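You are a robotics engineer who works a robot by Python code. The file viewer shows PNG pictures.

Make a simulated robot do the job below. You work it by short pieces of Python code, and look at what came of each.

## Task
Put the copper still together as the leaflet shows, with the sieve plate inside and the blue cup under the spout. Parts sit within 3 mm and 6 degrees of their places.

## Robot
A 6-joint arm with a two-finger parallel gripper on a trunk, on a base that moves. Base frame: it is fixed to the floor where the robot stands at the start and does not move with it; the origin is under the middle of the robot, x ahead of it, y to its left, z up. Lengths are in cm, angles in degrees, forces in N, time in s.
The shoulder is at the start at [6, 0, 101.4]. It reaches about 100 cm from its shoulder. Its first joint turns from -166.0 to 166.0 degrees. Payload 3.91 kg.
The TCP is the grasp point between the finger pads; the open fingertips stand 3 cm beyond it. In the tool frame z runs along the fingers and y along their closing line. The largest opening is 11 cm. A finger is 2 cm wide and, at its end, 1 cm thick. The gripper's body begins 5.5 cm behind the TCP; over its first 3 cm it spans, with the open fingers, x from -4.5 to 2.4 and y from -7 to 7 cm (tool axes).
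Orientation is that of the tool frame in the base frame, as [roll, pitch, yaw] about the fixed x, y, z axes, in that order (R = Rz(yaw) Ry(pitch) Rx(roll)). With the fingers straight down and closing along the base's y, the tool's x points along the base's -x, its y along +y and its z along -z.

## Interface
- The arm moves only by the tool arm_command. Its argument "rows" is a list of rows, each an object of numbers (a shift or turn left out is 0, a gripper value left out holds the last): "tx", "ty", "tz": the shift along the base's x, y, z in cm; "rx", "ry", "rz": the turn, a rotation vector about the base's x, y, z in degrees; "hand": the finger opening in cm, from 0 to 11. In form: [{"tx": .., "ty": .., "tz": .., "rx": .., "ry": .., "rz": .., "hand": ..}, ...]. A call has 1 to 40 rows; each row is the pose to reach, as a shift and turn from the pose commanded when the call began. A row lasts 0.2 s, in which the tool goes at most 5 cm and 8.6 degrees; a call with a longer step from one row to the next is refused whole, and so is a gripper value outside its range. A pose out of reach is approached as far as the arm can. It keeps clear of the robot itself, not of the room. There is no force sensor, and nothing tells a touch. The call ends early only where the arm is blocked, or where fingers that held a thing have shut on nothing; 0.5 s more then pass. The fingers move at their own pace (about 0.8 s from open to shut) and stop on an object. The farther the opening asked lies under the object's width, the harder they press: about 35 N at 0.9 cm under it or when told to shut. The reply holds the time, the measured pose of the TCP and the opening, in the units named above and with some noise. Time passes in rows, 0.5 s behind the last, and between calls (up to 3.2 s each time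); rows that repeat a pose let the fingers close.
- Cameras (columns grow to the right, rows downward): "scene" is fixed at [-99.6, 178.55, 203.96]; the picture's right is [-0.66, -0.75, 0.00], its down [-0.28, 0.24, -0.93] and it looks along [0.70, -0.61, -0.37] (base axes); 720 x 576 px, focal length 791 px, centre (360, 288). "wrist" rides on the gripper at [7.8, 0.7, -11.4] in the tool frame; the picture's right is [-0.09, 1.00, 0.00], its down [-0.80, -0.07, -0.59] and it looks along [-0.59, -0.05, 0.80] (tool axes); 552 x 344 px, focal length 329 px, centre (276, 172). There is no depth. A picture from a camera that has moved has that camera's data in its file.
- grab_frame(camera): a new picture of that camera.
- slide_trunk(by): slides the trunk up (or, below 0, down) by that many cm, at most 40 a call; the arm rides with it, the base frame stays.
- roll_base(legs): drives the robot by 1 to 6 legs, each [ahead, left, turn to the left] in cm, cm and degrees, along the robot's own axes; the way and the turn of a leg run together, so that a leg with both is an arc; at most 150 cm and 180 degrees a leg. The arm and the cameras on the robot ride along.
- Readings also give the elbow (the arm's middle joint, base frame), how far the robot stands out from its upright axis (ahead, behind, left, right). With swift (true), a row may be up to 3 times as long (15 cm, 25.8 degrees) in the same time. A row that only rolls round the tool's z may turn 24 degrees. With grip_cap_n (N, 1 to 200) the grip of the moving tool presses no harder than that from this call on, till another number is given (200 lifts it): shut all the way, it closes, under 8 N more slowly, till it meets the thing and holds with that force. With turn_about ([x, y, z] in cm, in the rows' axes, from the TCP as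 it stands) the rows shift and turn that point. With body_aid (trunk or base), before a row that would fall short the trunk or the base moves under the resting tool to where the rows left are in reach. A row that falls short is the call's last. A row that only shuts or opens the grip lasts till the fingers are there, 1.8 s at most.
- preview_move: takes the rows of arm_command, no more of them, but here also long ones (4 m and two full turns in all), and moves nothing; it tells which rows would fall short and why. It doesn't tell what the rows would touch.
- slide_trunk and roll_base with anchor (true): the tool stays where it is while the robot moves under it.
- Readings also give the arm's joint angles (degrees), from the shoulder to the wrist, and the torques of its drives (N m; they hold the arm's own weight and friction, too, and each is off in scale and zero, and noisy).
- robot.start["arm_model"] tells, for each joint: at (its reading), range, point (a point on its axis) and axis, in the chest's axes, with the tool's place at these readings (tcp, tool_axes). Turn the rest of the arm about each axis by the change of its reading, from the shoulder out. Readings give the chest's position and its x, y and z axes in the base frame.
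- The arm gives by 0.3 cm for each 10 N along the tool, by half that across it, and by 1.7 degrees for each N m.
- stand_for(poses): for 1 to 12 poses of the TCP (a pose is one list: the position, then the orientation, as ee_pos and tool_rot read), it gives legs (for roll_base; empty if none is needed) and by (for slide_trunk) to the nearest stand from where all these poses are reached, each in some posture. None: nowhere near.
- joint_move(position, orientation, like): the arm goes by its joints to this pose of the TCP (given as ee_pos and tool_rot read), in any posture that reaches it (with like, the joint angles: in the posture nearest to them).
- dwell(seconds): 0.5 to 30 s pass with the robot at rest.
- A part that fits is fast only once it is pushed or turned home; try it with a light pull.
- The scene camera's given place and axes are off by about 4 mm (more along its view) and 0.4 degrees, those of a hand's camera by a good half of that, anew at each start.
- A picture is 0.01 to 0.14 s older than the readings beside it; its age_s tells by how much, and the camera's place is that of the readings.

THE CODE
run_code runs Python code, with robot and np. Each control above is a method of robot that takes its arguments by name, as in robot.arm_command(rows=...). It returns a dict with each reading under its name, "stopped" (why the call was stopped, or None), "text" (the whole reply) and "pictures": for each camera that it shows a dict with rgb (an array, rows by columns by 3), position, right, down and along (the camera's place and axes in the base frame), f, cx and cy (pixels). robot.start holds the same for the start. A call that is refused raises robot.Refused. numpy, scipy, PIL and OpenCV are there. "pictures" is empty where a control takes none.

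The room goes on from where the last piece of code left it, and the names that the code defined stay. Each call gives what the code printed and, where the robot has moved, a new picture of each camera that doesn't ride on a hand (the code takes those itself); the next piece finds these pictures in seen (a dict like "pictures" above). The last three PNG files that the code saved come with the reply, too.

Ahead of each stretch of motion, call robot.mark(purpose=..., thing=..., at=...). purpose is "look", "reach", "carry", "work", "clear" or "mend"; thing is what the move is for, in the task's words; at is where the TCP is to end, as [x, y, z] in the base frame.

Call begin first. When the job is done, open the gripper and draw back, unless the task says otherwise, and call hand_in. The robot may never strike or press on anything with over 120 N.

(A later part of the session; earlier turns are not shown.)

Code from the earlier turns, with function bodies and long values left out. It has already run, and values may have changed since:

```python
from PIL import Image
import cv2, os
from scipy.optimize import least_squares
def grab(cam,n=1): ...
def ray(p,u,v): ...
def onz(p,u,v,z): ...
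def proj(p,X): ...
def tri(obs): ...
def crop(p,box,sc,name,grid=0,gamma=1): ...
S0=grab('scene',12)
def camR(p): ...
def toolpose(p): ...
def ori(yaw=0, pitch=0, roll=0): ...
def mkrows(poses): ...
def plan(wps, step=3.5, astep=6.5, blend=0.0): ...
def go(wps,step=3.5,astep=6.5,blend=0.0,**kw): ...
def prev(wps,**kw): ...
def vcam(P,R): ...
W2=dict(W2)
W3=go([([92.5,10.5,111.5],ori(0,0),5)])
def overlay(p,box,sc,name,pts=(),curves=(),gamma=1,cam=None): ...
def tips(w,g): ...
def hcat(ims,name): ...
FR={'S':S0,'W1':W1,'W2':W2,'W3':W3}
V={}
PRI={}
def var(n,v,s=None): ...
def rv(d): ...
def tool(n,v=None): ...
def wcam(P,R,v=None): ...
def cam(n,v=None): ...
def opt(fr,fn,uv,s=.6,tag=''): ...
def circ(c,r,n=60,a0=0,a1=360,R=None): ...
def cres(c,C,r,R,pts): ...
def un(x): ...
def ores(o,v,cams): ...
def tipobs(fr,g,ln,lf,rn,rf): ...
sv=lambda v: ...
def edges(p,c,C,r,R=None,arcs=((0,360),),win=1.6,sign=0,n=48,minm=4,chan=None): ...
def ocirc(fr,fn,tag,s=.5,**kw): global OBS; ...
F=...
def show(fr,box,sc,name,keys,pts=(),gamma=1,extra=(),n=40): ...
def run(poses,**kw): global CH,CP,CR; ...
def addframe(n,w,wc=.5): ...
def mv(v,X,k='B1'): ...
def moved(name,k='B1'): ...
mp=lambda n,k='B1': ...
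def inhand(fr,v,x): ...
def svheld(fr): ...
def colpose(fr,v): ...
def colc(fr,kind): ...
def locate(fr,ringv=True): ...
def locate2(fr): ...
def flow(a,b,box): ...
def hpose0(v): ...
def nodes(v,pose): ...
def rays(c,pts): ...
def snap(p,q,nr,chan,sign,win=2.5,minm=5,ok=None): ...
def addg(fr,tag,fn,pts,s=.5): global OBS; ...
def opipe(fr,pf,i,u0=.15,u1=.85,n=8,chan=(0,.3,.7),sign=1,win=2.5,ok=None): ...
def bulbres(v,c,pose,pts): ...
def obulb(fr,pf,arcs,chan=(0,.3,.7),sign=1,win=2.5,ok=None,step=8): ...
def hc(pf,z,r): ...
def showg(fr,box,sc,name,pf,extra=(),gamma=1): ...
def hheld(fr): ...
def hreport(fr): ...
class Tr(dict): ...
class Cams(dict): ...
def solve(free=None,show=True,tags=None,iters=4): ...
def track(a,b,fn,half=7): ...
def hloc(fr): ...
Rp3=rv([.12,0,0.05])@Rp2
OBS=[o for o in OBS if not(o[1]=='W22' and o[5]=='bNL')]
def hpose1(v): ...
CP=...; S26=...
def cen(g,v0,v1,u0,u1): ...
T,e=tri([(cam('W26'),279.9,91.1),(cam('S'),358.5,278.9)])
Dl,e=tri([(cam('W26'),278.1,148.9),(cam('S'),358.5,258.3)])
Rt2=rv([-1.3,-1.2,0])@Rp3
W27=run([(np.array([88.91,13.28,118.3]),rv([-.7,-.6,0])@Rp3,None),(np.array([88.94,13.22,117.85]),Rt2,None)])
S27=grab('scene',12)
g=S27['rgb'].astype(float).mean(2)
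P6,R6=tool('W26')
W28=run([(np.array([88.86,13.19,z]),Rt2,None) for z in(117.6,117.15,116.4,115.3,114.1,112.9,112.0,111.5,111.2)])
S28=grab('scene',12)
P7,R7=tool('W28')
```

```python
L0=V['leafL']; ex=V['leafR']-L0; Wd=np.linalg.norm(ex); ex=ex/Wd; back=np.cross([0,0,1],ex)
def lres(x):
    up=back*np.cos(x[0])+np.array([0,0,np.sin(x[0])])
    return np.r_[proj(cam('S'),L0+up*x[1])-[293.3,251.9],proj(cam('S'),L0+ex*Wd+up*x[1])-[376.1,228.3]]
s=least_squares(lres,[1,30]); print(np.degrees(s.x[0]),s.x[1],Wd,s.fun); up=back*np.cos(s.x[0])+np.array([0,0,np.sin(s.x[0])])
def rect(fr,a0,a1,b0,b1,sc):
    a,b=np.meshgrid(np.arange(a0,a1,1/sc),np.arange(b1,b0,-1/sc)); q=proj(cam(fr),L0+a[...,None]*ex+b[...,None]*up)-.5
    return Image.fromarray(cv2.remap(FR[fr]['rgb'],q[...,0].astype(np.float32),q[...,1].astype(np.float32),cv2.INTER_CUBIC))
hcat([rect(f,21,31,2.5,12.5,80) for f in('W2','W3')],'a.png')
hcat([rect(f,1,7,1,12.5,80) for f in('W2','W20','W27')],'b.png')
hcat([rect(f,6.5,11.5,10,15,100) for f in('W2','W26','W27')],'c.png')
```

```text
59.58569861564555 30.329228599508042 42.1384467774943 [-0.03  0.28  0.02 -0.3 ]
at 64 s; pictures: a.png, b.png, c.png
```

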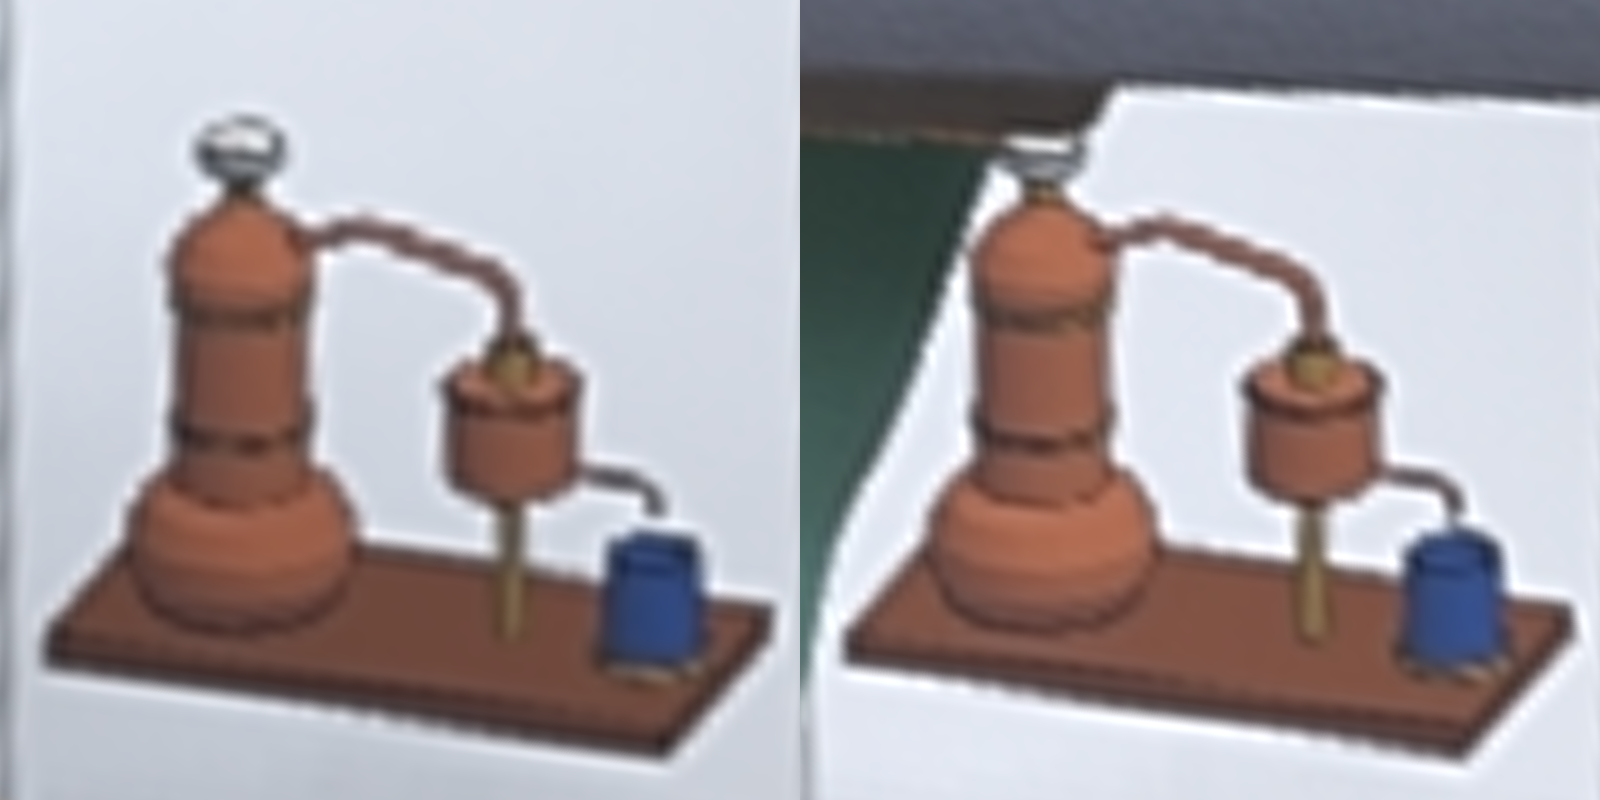

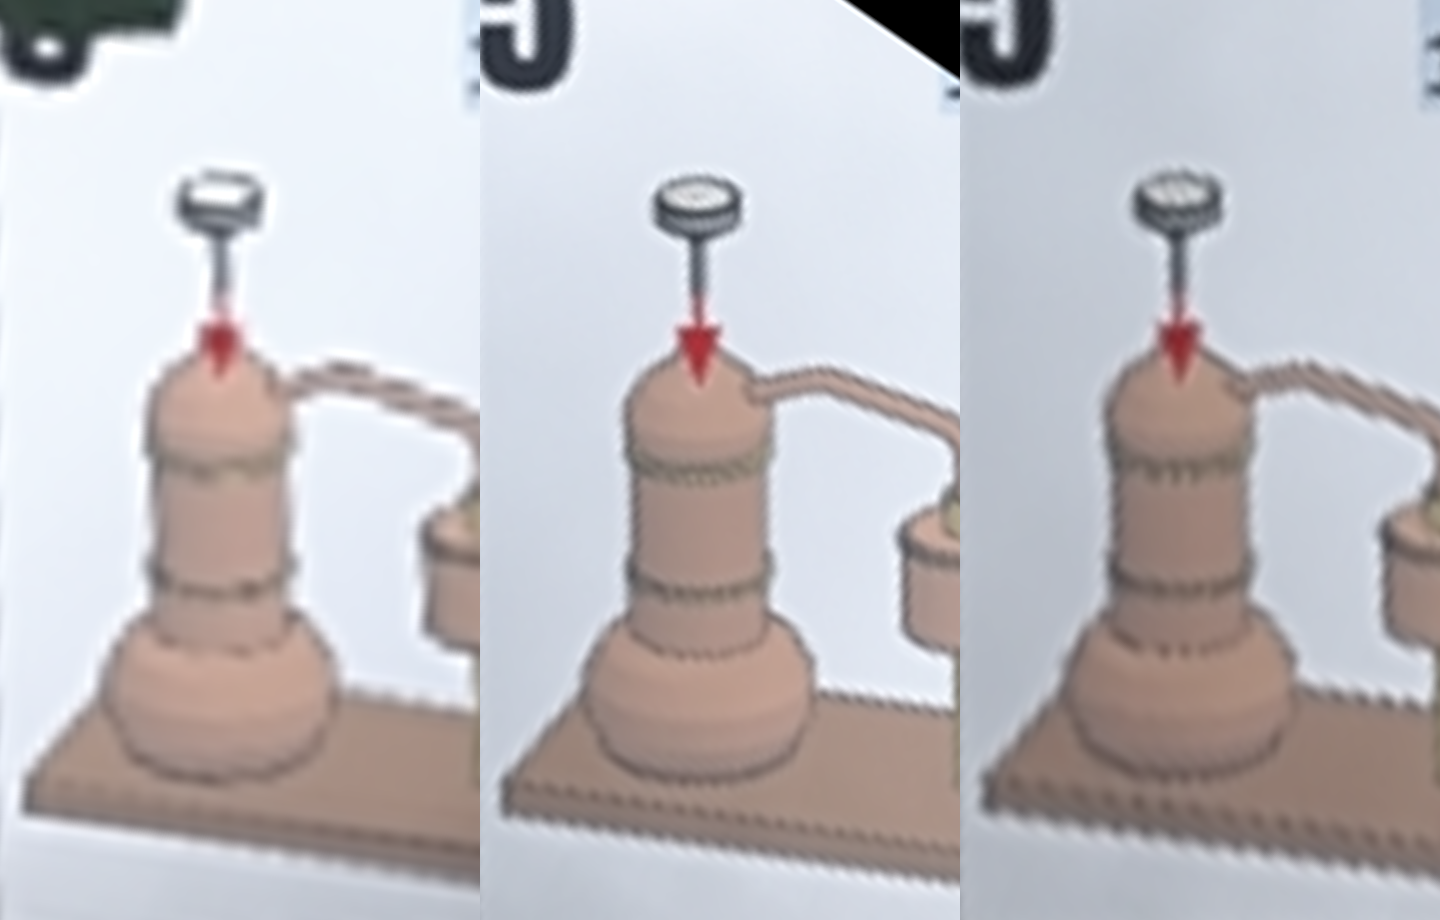

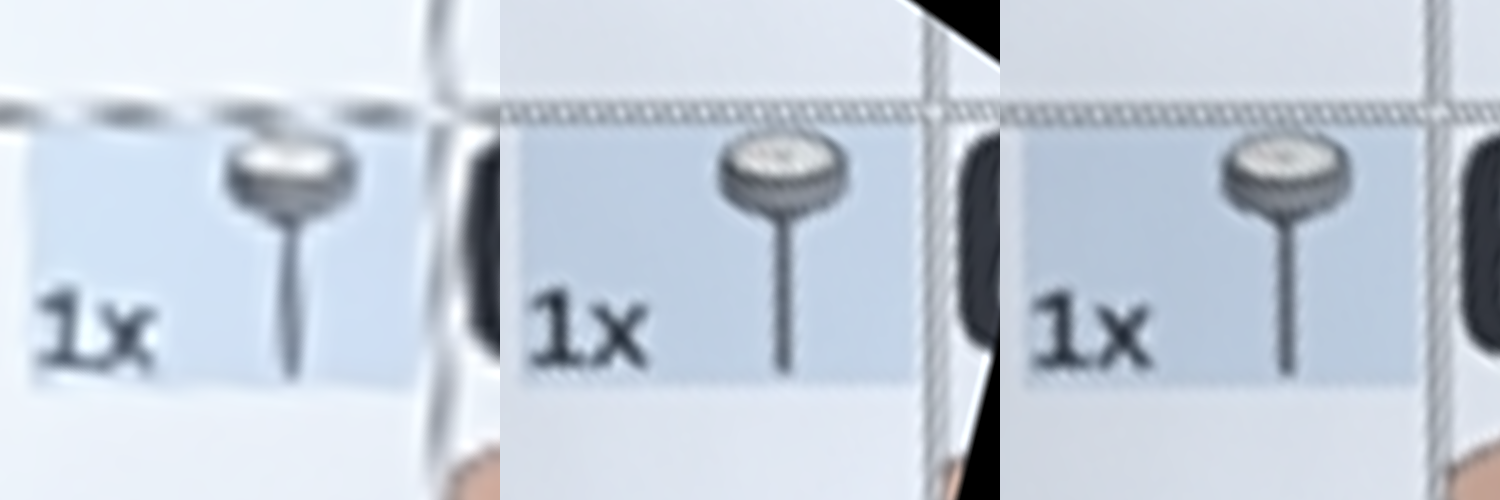

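```python
solve(show=['ring','ringr','bFL','cup','cupr','B1','hq'])
cS=cam('S'); rg=V['ring']
hcat([overlay(S0,(370,285,405,325),22,'t.png',[[rg[0],rg[1],z] for z in(87.5,93,94,95,96)],[circ(rg,2.57,20)],1,cS),overlay(W2,(180,0,260,40),10,'t.png',[[rg[0],rg[1],z] for z in(94,95,96)],(),1,cam('W2'))],'a.png')
overlay(W3,(70,30,150,110),12,'b.png',[[rg[0],rg[1],z] for z in(93,94,94.5,95,96)],[circ(rg,2.4,40),circ([rg[0],rg[1],V['bFL'][2]],2.4,40),circ([rg[0],rg[1],V['bFL'][2]],2.73,40)],1,cam('W3'))
RG=mv(V,rg); print(RG)
def box(x,y,z,n=5): return np.array([[a,b,c] for a in np.linspace(*x,n) for b in np.linspace(*y,2*n) for c in np.linspace(*z,n)])
def cyl(X,c,r,z0,z1):
    a=np.linalg.norm(X[:,:2]-c,axis=1)-r; b=np.maximum(z0-X[:,2],X[:,2]-z1); return np.where((a>0)&(b>0),np.hypot(a,b),np.maximum(a,b)).min()
def clear(ps,g,extra=None):
    G=np.concatenate([box((-4.5,2.4),(-7,7),(-8.5,-5.5)),box((-5.5,4.5),(-7.5,7.5),(-22,-8.5)),box((4.5,11),(-2.5,3.5),(-16,-9)),box((-1,1),(g/2,g/2+1.7),(-5.5,3),3),box((-1,1),(-g/2-1.7,-g/2),(-5.5,3),3)]+([extra] if extra is not None else []))
    N=nodes(V,hpose1(V)); PP=np.concatenate([a+np.outer(np.linspace(0,1,8),b-a) for a,b in zip(N,N[1:])]); out=[]
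    for P,R,h in ps:
        X=P+G@R.T; c=V['B1'][:2]; Y=X-L0; a=np.clip(Y@ex,0,Wd); b=np.clip(Y@up,0,30.4)
        out.append([min(cyl(X,c,5.6,87,94),cyl(X,c,3.4,94,106.5),cyl(X,c,1.9,106,110.2)),cyl(X,mv(V,V['sock'])[:2],3.4,95,100.5),np.linalg.norm(X[:,None]-PP,axis=2).min()-.5,np.linalg.norm(Y-np.outer(a,ex)-np.outer(b,up),axis=1).min(),X[:,2].min()-86.3])
    return np.array(out)
Rc=ori(84.3,30); az_=Rc[:,2]
Gp=V['cup']-[0,0,1.9]-az_*1.5; print(Gp)
wp=[([89.0,14.5,115],Rt2,6.5),([99,36,108],ori(84.3,22),7.5),(Gp-az_*6.5,Rc,7.5)]
ps=plan(wp,blend=1); print(np.c_[np.array([p[0] for p in ps]),clear(ps,6.5)])
prev(wp+[(Gp,Rc,None),([97,33,118],Rc,None),([88,-3,117],Rc,None),([86.2,-13,94],Rc,None),([86.7,-7,92.3],Rc,None)],step=4.8)
```

```text
bFL [99.71 19.87 87.61] +- [0.05 0.04 0.08]
ring [94.66 -7.27 88.41] +- [0.08 0.09 0.16]
ringr [2.4  2.73] +- [0.03 0.03]
B1 [88.79 13.53 -9.86] +- [0.04 0.02 0.08]
cup [103.7   48.52  91.59] +- [0.03 0.03 0.06]
cupr [1.87 2.18] +- [0.01 0.02]
hq [ 88.82  13.47 108.32 -95.8    0.     0.  ] +- [0.03 0.04 0.06 1.96 0.3  0.3 ]
rms []
[86.76 -6.17 88.41]
[103.63  47.77  90.99]
[[ 88.92  13.79 112.94   1.18  13.17   5.06  20.41  23.52]
 [ 89.65  15.79 114.07   1.27  15.35   6.67  20.28  24.67]
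 [ 90.83  18.44 113.72   2.71  17.24   8.22  19.08  24.27]
 [ 92.19  21.36 112.77   5.16  19.39  10.47  17.62  23.3 ]
 [ 93.55  24.28 111.82   7.59  20.2   12.35  16.68  22.33]
 [ 94.9   27.19 110.87   7.02  20.11  11.81  16.45  21.38]
 [ 96.26  30.11 109.92   6.1   20.57  11.77  16.66  20.43]
 [ 97.62  33.03 108.96   6.9   21.55  12.63  15.88  19.49]
 [ 98.87  35.67 107.56   8.55  22.54  13.81  15.44  18.1 ]
 [ 99.95  37.88 105.47   9.75  23.52  15.01  15.06  16.02]
 [100.93  39.82 102.91  10.4   24.06  15.59  13.92  13.47]
 [101.9   41.74 100.34  11.    24.48  16.36  13.36  10.92]
 [102.87  43.67  97.77  12.48  25.34  17.85  12.96   8.37]
 [103.31  44.54  96.62  13.33  25.89  18.71  12.72   7.22]]
every row is in reach
at 64 s; pictures: scene, a.png, b.png
```

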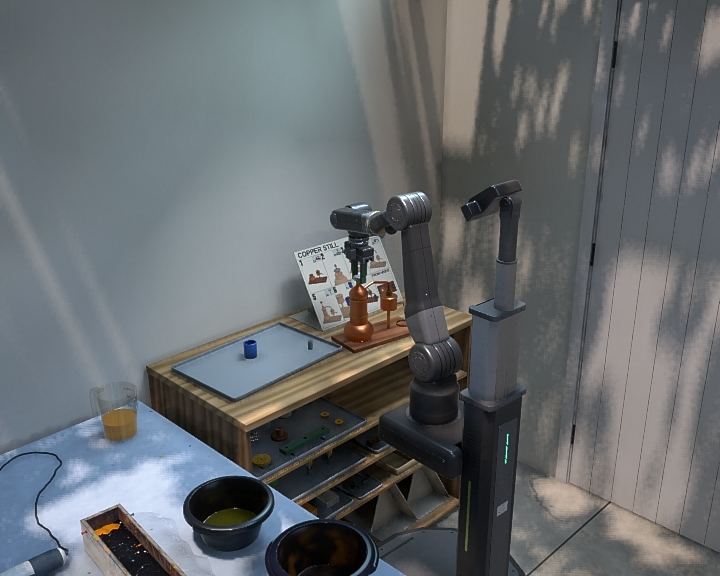

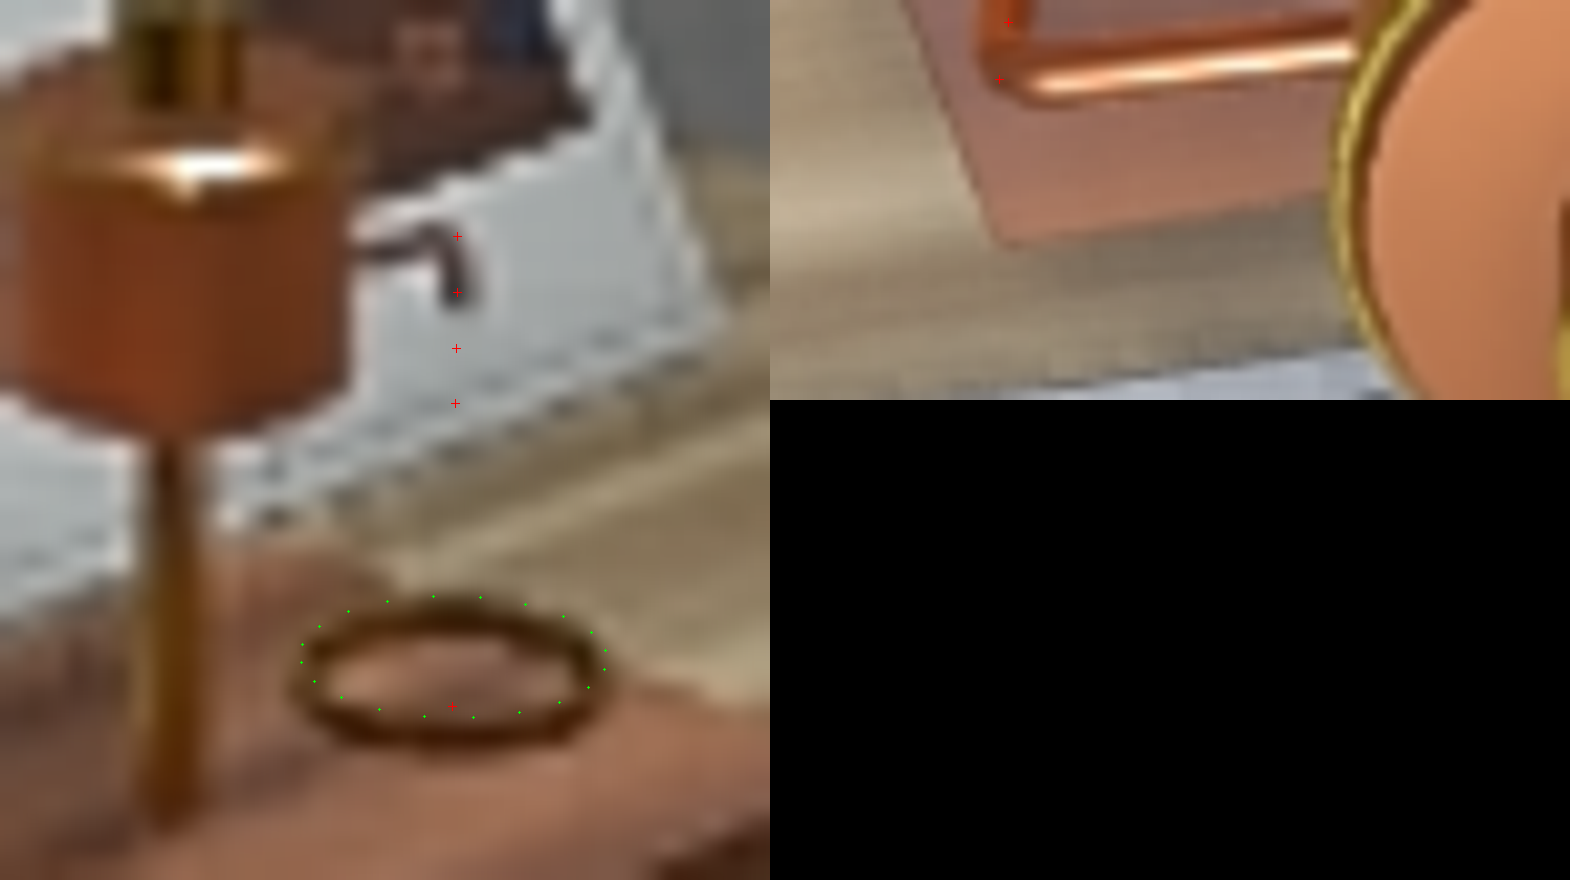

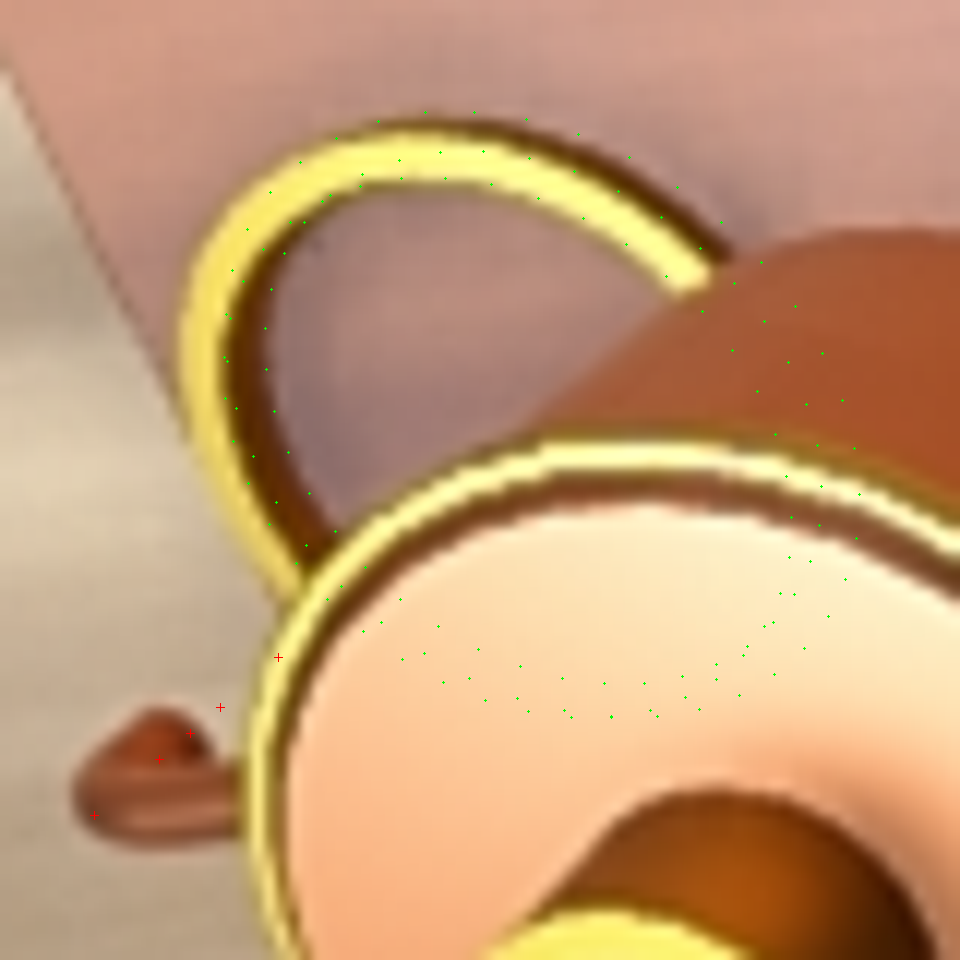

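```python
robot.mark(purpose='clear',thing='thermometer',at=[88.86,13.2,115])
W29=run([(CP.copy(),Rt2,6.5)]+plan([([88.86,13.2,115],Rt2,6.5)],step=3)); addframe('W29',W29,.1); PRI['fW29']=PRI['fW13']
robot.mark(purpose='reach',thing='blue cup',at=[float(x) for x in Gp])
W30=go([([99,36,108],ori(84.3,22),7.5),(Gp-az_*6.5,Rc,7.5)],blend=1,step=3.6); addframe('W30',W30,.1); PRI['fW30']=PRI['fW13']
S30=grab('scene',12); FR['S30']=S30
showg('W29',(100,0,460,240),3,'a.png',hpose1)
var('cuph',[5.3],[.2]); F['cupb']=lambda v:(v['cup']-[0,0,v['cuph'][0]],v['cupr'][1])
show('W30',(140,20,420,220),4,'b.png',['cupi','cupo','cupb'])
```

```text
t 65.6 stopped None cmd [ 88.86  13.2  115.  ] ee err [-0.11  0.28 -0.18] cam err [-0.06  0.18 -0.05] rot err [ 0.03  0.   -0.05] [-0.06  0.11  0.  ] grip 6.51 
  q [7.6, 24.0, 0.0, 69.7, -0.9, 84.9, -90.9] tq [0.66, -15.12, 0.1, -8.39, -1.0, 0.05, 0.04] chest [34.82, 26.09, 101.33]
t 69.2 stopped None cmd [103.31  44.54  96.62] ee err [ 0.01  0.07 -0.15] cam err [ 0.12  0.16 -0.15] rot err [-0.22  0.1   0.19] [-0.28  0.2   0.3 ] grip 7.52 
  q [-12.1, 50.0, 0.0, 56.9, 31.0, 66.2, -82.7] tq [1.24, -24.17, 0.03, -8.11, -0.37, 0.06, -0.02] chest [34.88, 25.98, 101.45]
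at 69 s; pictures: scene, a.png, b.png
```

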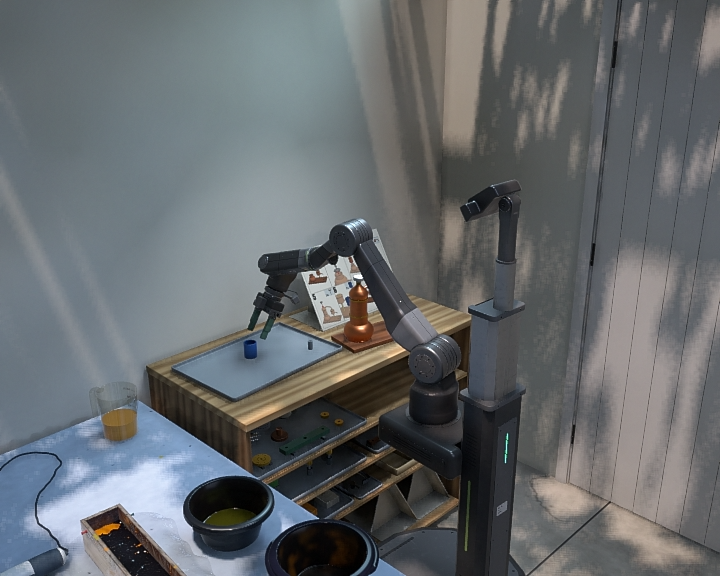

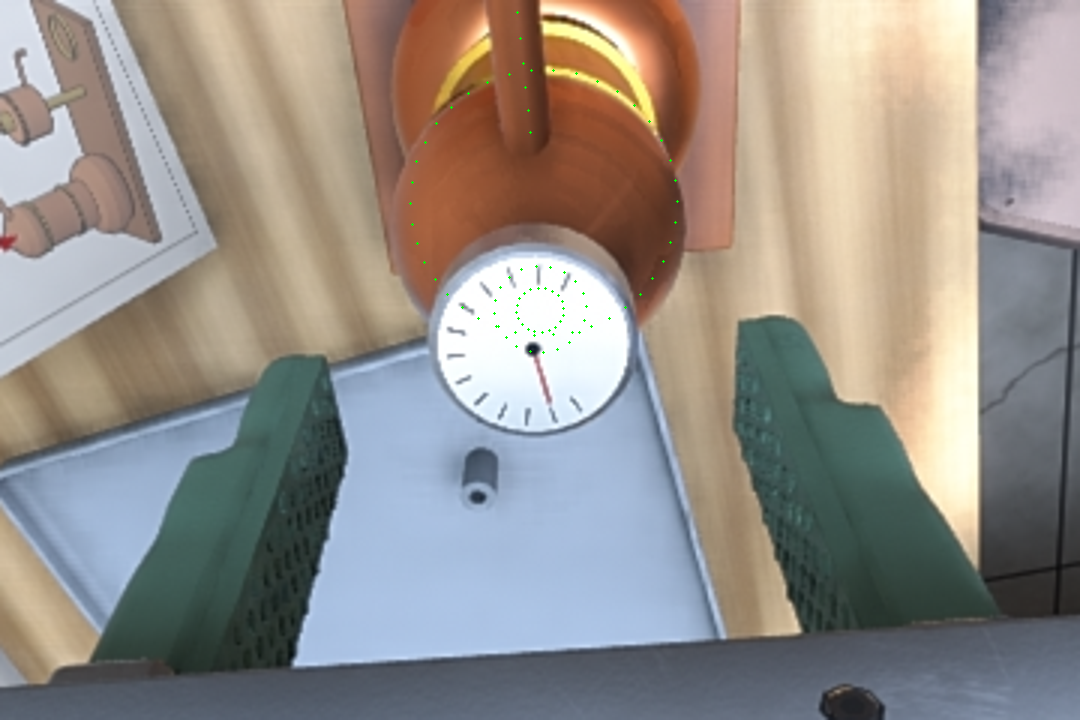

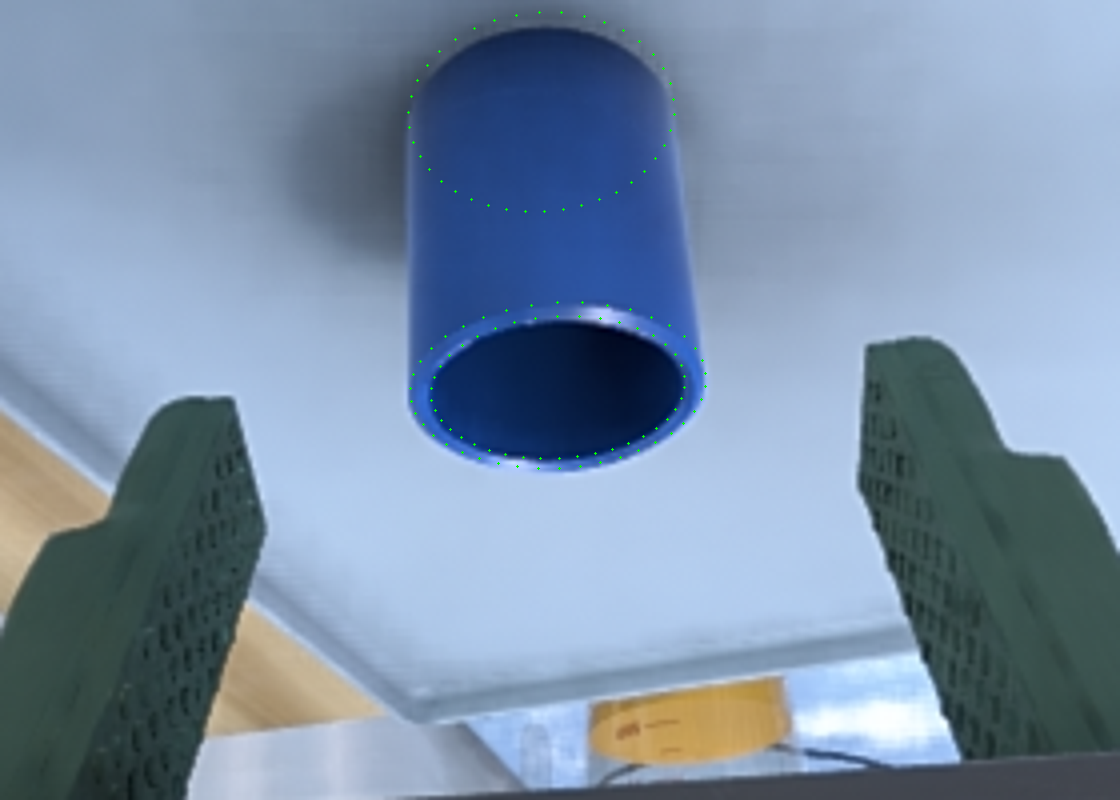

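```python
for n,fn in(('leafL',lambda v:v['leafL']),('bNL',mp('bNL'))): opt('W29',fn,track('W23','W29',fn,5),.7,n)
V['cuph'][0]=5.1
for it in range(2):
    ocirc('W30',F['cupi'],'cupi',sign=1,win=2.5,chan=[-.5,0,1])
    ocirc('W30',F['cupb'],'cupb',sign=1,win=3,chan=[1,0,0],arcs=[(215,320)])
    ocirc('W11',F['cupb'],'cupb',sign=1,win=3,chan=[1,0,0],arcs=[(150,210)])
    solve(free=['fW29','fW30','cup','cuph'],show=it==1,tags=['W29','W30'])
print('dial now',onz(cam('W29'),100+533/3,349/3,110.12),V['B1'])
e=tool('W30')[0]-CP; print('tool-cmd',e)
Gp=V['cup']-[0,0,1.9]-az_*1.5-e*.8
ps=plan([(Gp,Rc,6.8)],step=2.8); ps.append((ps[-1][0],Rc,0))
W31=run(ps,grip_cap_n=18); addframe('W31',W31,.1); PRI['fW31']=PRI['fW13']
show('W31',(140,20,420,240),4,'b.png',['cupi','cupo','cupb'])
```

```text
track 0.987 [172.47  81.49] [-0.66 -0.52]
track 0.986 [343.81  81.95] [-0.95 -0.67]
cup [103.7   48.52  91.59] +- [0.01 0.01 0.01]
fW29 [-0.03  0.03  0.01  0.03  0.03  0.01] +- [0.04 0.04 0.05 0.06 0.06 0.07]
fW30 [-0.03 -0.03 -0.03 -0.    0.01  0.  ] +- [0.02 0.04 0.03 0.07 0.07 0.07]
cuph [5.06] +- [0.03]
rms [('W29', 'leafL', 0.24), ('W29', 'bNL', 0.49), ('W30', 'cupi', 0.36), ('W30', 'cupb', 0.23)]
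dial now [ 88.89  13.45 110.12] [88.79 13.53 -9.86]
tool-cmd [ 0.03  0.07 -0.17]
t 71.9 stopped None cmd [103.6   47.72  91.12] ee err [-0.03  0.15 -0.07] cam err [-0.06  0.22  0.06] rot err [-0.09  0.11  0.21] [-0.2   0.02  0.3 ] grip 4.31 
  q [-14.9, 54.9, 0.0, 57.1, 32.3, 60.6, -83.4] tq [0.99, -23.9, 0.21, -6.16, -0.31, 0.04, 0.0] chest [34.87, 25.99, 101.45]
at 72 s; pictures: scene, b.png
```

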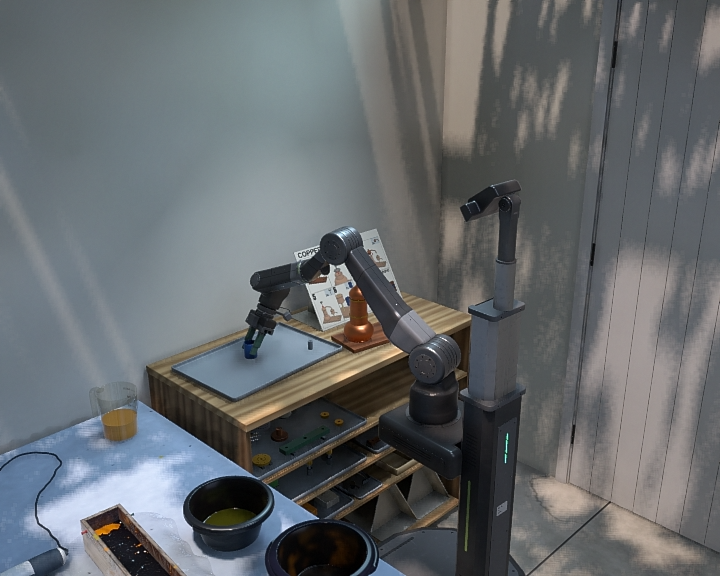

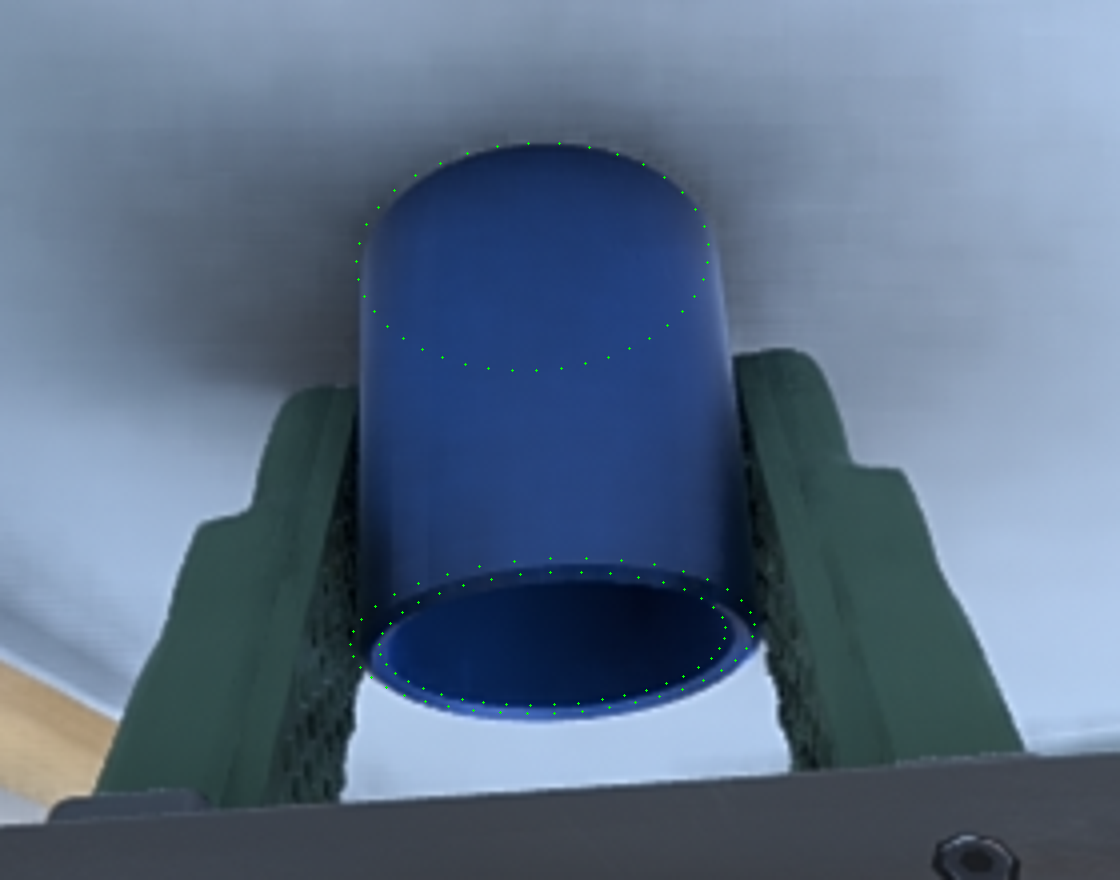

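```python
P1,R1=tool('W31'); cupT=(np.concatenate([circ(V['cup']-[0,0,h],2.18,12) for h in(0,2.6,5.3)])-P1)@R1
wp=[([103.2,47,99],Rc,None),([95,30,117.5],Rc,None),([88.5,8,119.5],Rc,None),([86.3,-9,114],Rc,None),([85.8,-15,105],Rc,None)]
ps=plan(wp,blend=1.3,step=4.2); cl=clear(ps,4.3,cupT); print(cl.min(0),len(ps))
fin=[(np.array(x),Rc,None) for x in([86,-13,98],[86.1,-12,93.6],[86.66,-6.8,93.6],[86.66,-6.8,92.4])]; print(clear(fin,6.5,cupT))
if cl[:,:4].min()>2.5:
    robot.mark(purpose='carry',thing='blue cup',at=[86.66,-6.8,92.4])
    W32=run(ps); addframe('W32',W32,.1); PRI['fW32']=PRI['fW13']
    S32=grab('scene',12); FR['S32']=S32
    print('inhand',flow(W31,W32,(240,155,320,192)))
    show('W32',(120,0,440,240),4.5,'b.png',['ringi1','ringo1'],[mv(V,V['bNR']),mv(V,V['bNL']),mv(V,V['bFL']),V['leafL']])
```

```text
[ 3.82  7.64  5.43 13.99  2.24] 22
[[18.25  7.44 10.64 16.37  6.87]
 [17.25  6.5  10.99 14.42  2.47]
 [12.02  1.52  5.8  13.67  2.47]
 [12.02  2.44  6.02 13.35  1.27]]
t 77.4 stopped None cmd [ 85.8 -15.  105. ] ee err [-0.17  0.19  0.05] cam err [-0.07  0.16  0.17] rot err [-0.    0.09  0.28] [-0.19  0.11  0.35] grip 4.31 
  q [44.9, 52.7, 0.0, 38.7, 23.9, 106.9, -125.5] tq [0.53, -25.88, -0.02, -7.88, -0.46, 0.24, 0.04] chest [34.88, 25.83, 101.33]
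inhand [-0.67 -0.36]
at 77 s; pictures: scene, b.png
```

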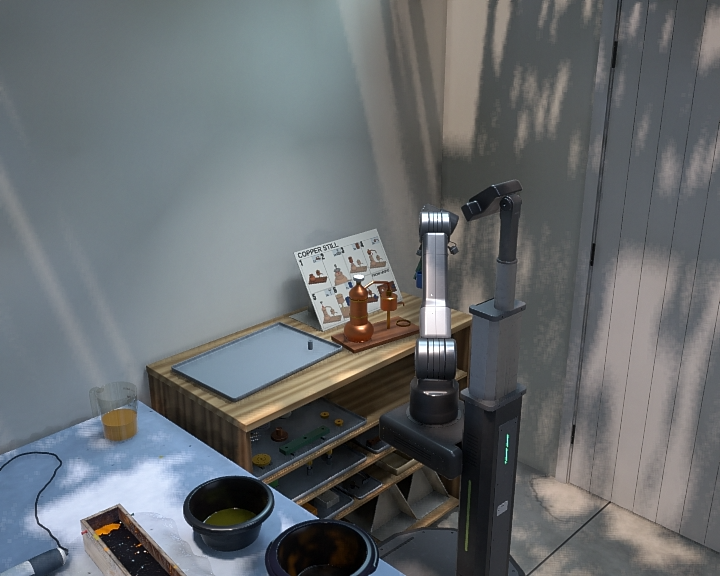

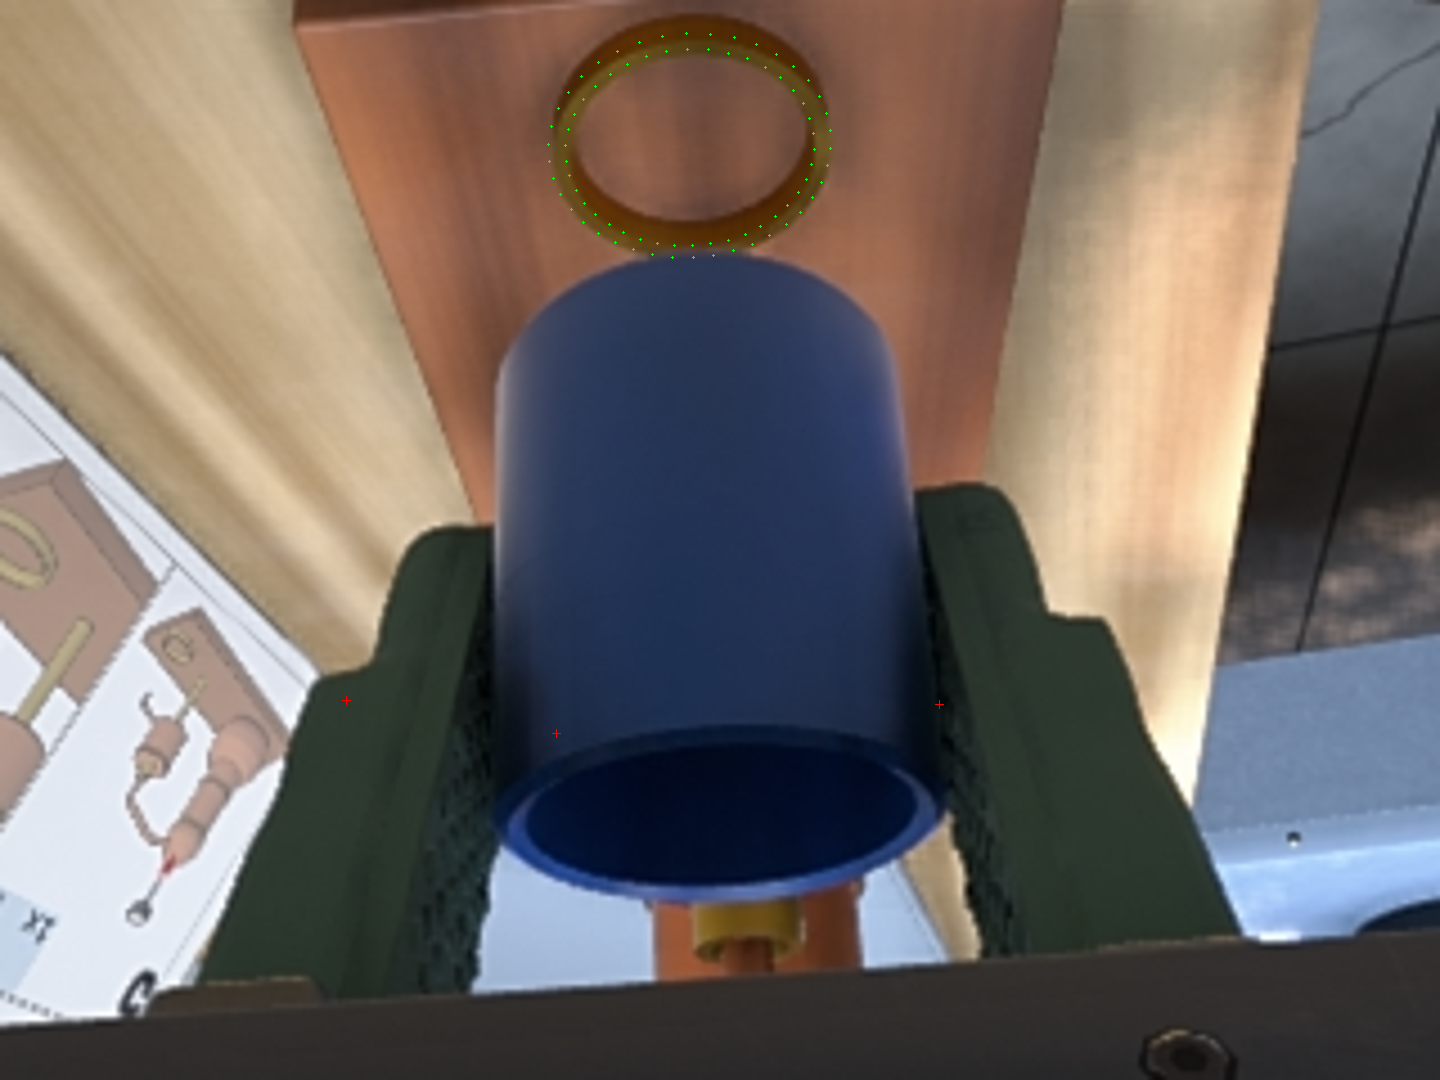

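```python
OBS=[o for o in OBS if not(o[1]=='S' and o[5]=='ring')]
F['rbi']=lambda v:(np.r_[mv(v,v['ring'])[:2],v['bFL'][2]],v['ringr'][0]); F['rbo']=lambda v:(np.r_[mv(v,v['ring'])[:2],v['bFL'][2]],v['ringr'][1])
opt('S',lambda v:np.r_[v['ring'][:2],(v['ring'][2]+v['bFL'][2])/2],(370+452/22,285+680/22),.5,'ringmid')
var('bFR',[101.8,-10]); bfr=lambda v:np.r_[v['bFR'],v['bFL'][2]]
opt('W2',bfr,(180+231/10,24.7),.7,'bFR'); opt('W32',lambda v:mv(v,bfr(v)),(120+293/4.5,26/4.5),.7,'bFR')
h0=R1.T@(V['cup']-P1); var('ch',np.r_[h0,0,0],[.3,.3,.3,1,.4]); RCH=Rc.T
def cuppose(fr,v):
    P,R=tool(fr,v); h=v['ch']; return P+R@h[:3],R@RCH@rv([h[4],h[3],0])
def cupc(fr,k):
    def f(v):
        C,R=cuppose(fr,v); return (C,v['cupr'][0],R) if k=='i' else (C,v['cupr'][1],R) if k=='o' else (C-R[:,2]*v['cuph'][0],v['cupr'][1],R)
    return f
OBS.append(('g','W31',lambda v,c:(cuppose('W31',v)[0][2]-v['cup'][2])/.03,None,1,'ontray'))
for it in range(3):
    ocirc('W32',F['ringi1'],'ringi',sign=-1,arcs=[(195,345)],chan=[.3,0,.7],win=2.5)
    ocirc('W32',F['rbi'],'rbi',sign=-1,arcs=[(15,160)],chan=[.3,0,.7],win=2.5)
    ocirc('W32',F['rbo'],'rbo',sign=1,arcs=[(195,345)],chan=[.3,0,.7],win=2.5)
    ocirc('W32',F['ringo1'],'ringo',sign=1,arcs=[(0,55),(115,170)],chan=[.3,0,.7],win=2.5)
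    ocirc('W3',lambda v:(np.r_[v['ring'][:2],v['bFL'][2]],v['ringr'][0]),'rbi',sign=-1,arcs=[(240,310)],win=2)
    for fr in('W31','W32'):
        ocirc(fr,cupc(fr,'i'),'cupi',sign=1,win=2.5,chan=[.3,.7,0])
        ocirc(fr,cupc(fr,'b'),'cupb',sign=1,win=3,chan=[1,0,0],arcs=[(205,245),(290,330)])
    solve(show=it==2 and ['ring','ringr','bFL','ch','fW32','B1','cuph','cup','mount'],tags=['W31','W32'])
RG=mv(V,V['ring']); C,R=cuppose('W32',V); P,Rr=tool('W32')
print('ring',RG,'cup top - tcp',C-P,'axis',R[:,2]*57.3,'tool-cmd',P-CP,'tray z',hpose0(V)[0][2])
overlay(S32,(378,275,428,340),16,'a.png',[[RG[0],RG[1],z] for z in(94,95)],[circ(RG,2.57,16)],1,cam('S'))
F['cph']=cupc('W32','i');F['cpb']=cupc('W32','b')
show('W32',(200,0,360,220),5,'b.png',['ringi1','rbi','cph','cpb','socki1'])
```

```text
mount [ 0.19 -0.09 -0.01 -0.    0.24  0.19] +- [0.03 0.02 0.04 0.04 0.06 0.05]
bFL [99.68 19.87 87.7 ] +- [0.04 0.04 0.05]
ring [94.59 -7.26 88.46] +- [0.04 0.04 0.05]
ringr [2.35 2.67] +- [0.01 0.01]
B1 [88.78 13.54 -9.85] +- [0.04 0.02 0.08]
cup [103.7   48.52  91.62] +- [0.03 0.03 0.04]
cuph [5.08] +- [0.03]
fW32 [-0.02 -0.03 -0.01 -0.02  0.01  0.  ] +- [0.03 0.05 0.05 0.07 0.07 0.07]
ch [-0.76 -0.02 -0.15  0.19  1.67] +- [0.03 0.01 0.05 0.21 0.22]
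rms [('W32', 'bFR', 0.01), ('W31', 'ontray', 0.08), ('W32', 'ringi', 0.42), ('W32', 'rbi', 0.2), ('W32', 'rbo', 0.41), ('W32', 'ringo', 0.14), ('W31', 'cupi', 0.99), ('W31', 'cupb', 0.25), ('W32', 'cupi', 0.89), ('W32', 'cupb', 0.37)]
ring [86.7  -6.15 88.46] cup top - tcp [0.07 0.57 0.51] axis [ 0.3  -1.57 57.28] tool-cmd [-0.12  0.13  0.09] tray z 86.34195064354475
at 77 s; pictures: a.png, b.png
```

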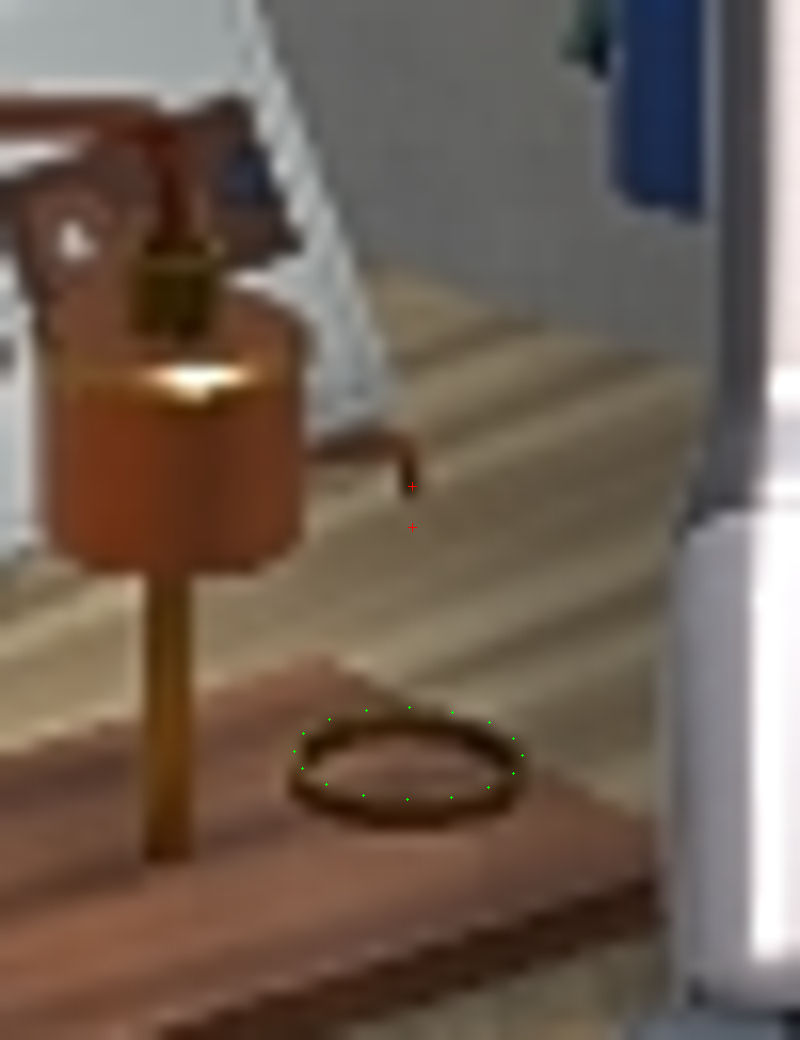

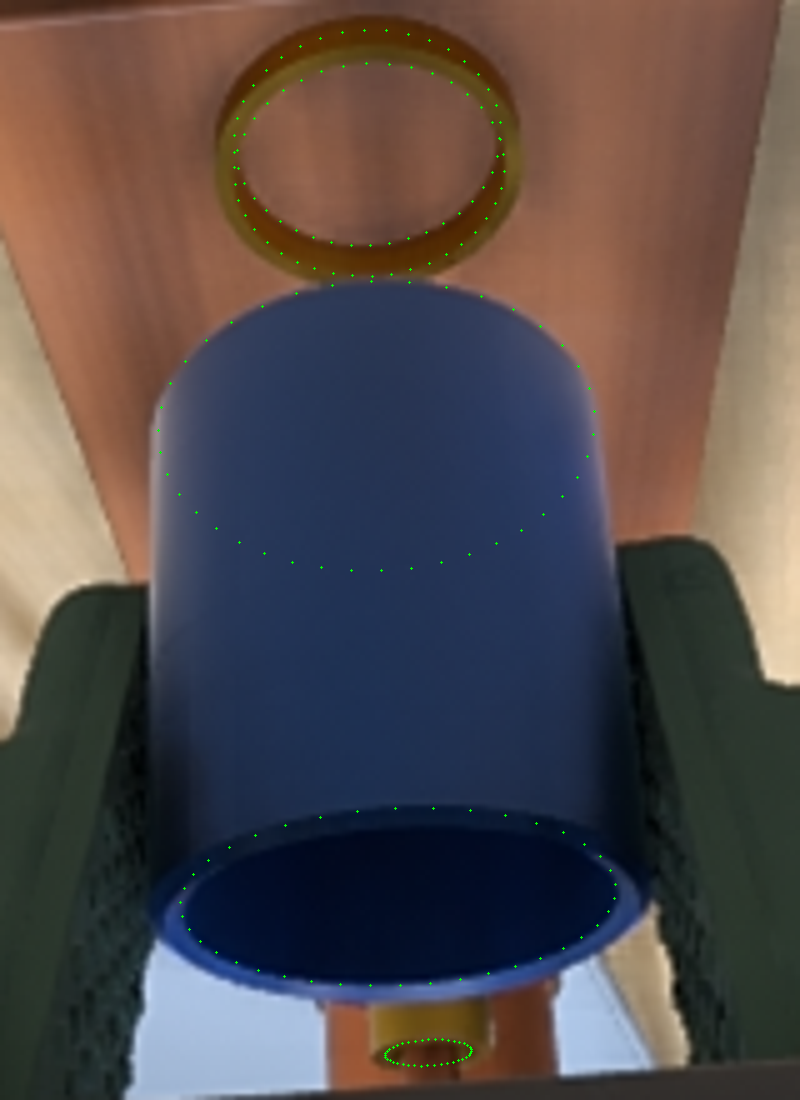

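```python
V['ch'][:]=np.r_[h0+[-.08,0,0],0,0]
for it in range(3):
    for fr in('W31','W32'):
        ocirc(fr,cupc(fr,'i'),'cupi',sign=1,win=2.5,chan=[.3,.7,0],arcs=[(-10,180)])
        ocirc(fr,cupc(fr,'b'),'cupb',sign=1,win=3,chan=[1,0,0],arcs=[(205,245),(290,330)])
    if it: ocirc('W32',cupc('W32','i'),'cupi2',sign=1,win=1.5,chan=[0,1,0],arcs=[(215,320)])
    solve(show=it==2 and ['ring','ringr','bFL','ch','fW32','cuph','cup'],tags=['W31','W32'])
RG=mv(V,V['ring']); C,R=cuppose('W32',V); P,Rr=tool('W32')
print('ring',RG,'cup top - tcp',C-P,'bottom',C-R[:,2]*5.25-P,'axis',R[:,2]*57.3,'tool-cmd',P-CP,'W31',cuppose('W31',V)[0])
show('W32',(200,0,360,220),4,'b.png',['ringi1','rbi','cph','cpb','socki1'])
```

```text
bFL [99.69 19.88 87.71] +- [0.04 0.04 0.05]
ring [94.6  -7.26 88.47] +- [0.04 0.04 0.05]
ringr [2.35 2.67] +- [0.01 0.01]
cup [103.7   48.53  91.64] +- [0.03 0.03 0.04]
cuph [5.11] +- [0.03]
fW32 [-0.01 -0.03 -0.01 -0.02  0.01  0.  ] +- [0.03 0.05 0.05 0.07 0.07 0.07]
ch [-0.87  0.01 -0.13  0.03 -0.32] +- [0.03 0.01 0.05 0.21 0.19]
rms [('W32', 'bFR', 0.01), ('W31', 'ontray', 0.22), ('W32', 'ringi', 0.42), ('W32', 'rbi', 0.2), ('W32', 'rbo', 0.41), ('W32', 'ringo', 0.14), ('W31', 'cupi', 0.12), ('W31', 'cupb', 0.34), ('W32', 'cupi', 0.16), ('W32', 'cupb', 0.5), ('W32', 'cupi2', 0.25)]
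ring [86.7  -6.14 88.47] cup top - tcp [0.06 0.69 0.54] bottom [ 0.05  0.65 -4.71] axis [ 0.12  0.43 57.3 ] tool-cmd [-0.12  0.13  0.09] W31 [103.62  48.57  91.64]
at 77 s; pictures: b.png
```

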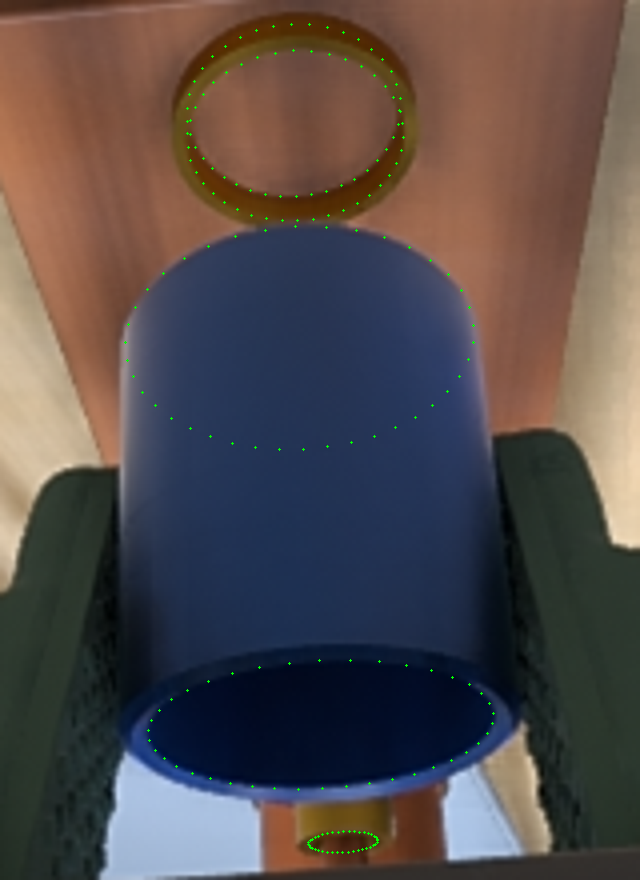

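```python
Rc2=rv([.3,-.1,0])@Rc
W33=go([([86.1,-13.2,97],Rc2,None),([86.32,-11.4,93.68],Rc2,None)],blend=.8,step=3); addframe('W33',W33,.1); PRI['fW33']=PRI['fW13']
S33=grab('scene',12); FR['S33']=S33
C,R=cuppose('W33',V); print('top',C,'bottom',C-R[:,2]*5.27,R[:,2]*57.3)
overlay(S33,(378,275,428,340),14,'a.png',[[RG[0],RG[1],z] for z in(94,95)],[circ(C,2.17,16),circ(C-R[:,2]*5.27,2.17,16)],1,cam('S'))
edge=lambda a,b:a+np.outer(np.linspace(0,1,40),b-a)
BE=[edge(mv(V,V['bNR']),mv(V,V['bNL'])),edge(mv(V,bfr(V)),mv(V,V['bFL'])),edge(mv(V,bfr(V)),mv(V,V['bNR']))]
show('W33',(100,0,460,240),4,'b.png',['ringi1','rbo'],[[RG[0],RG[1],94.7]],extra=BE)
```

```text
t 78.8 stopped None cmd [ 86.32 -11.4   93.68] ee err [-0.1   0.17 -0.12] cam err [-0.2   0.2  -0.08] rot err [-0.29  0.18  0.32] [-0.29  0.19  0.35] grip 4.31 
  q [42.3, 55.7, 0.0, 52.2, 23.7, 90.8, -129.9] tq [1.0, -25.58, 0.16, -7.21, -0.59, 0.38, 0.05] chest [34.89, 25.84, 101.33]
top [ 86.24 -10.55  94.13] bottom [ 86.24 -10.58  88.86] [ 0.09  0.28 57.3 ]
at 79 s; pictures: scene, a.png, b.png
```

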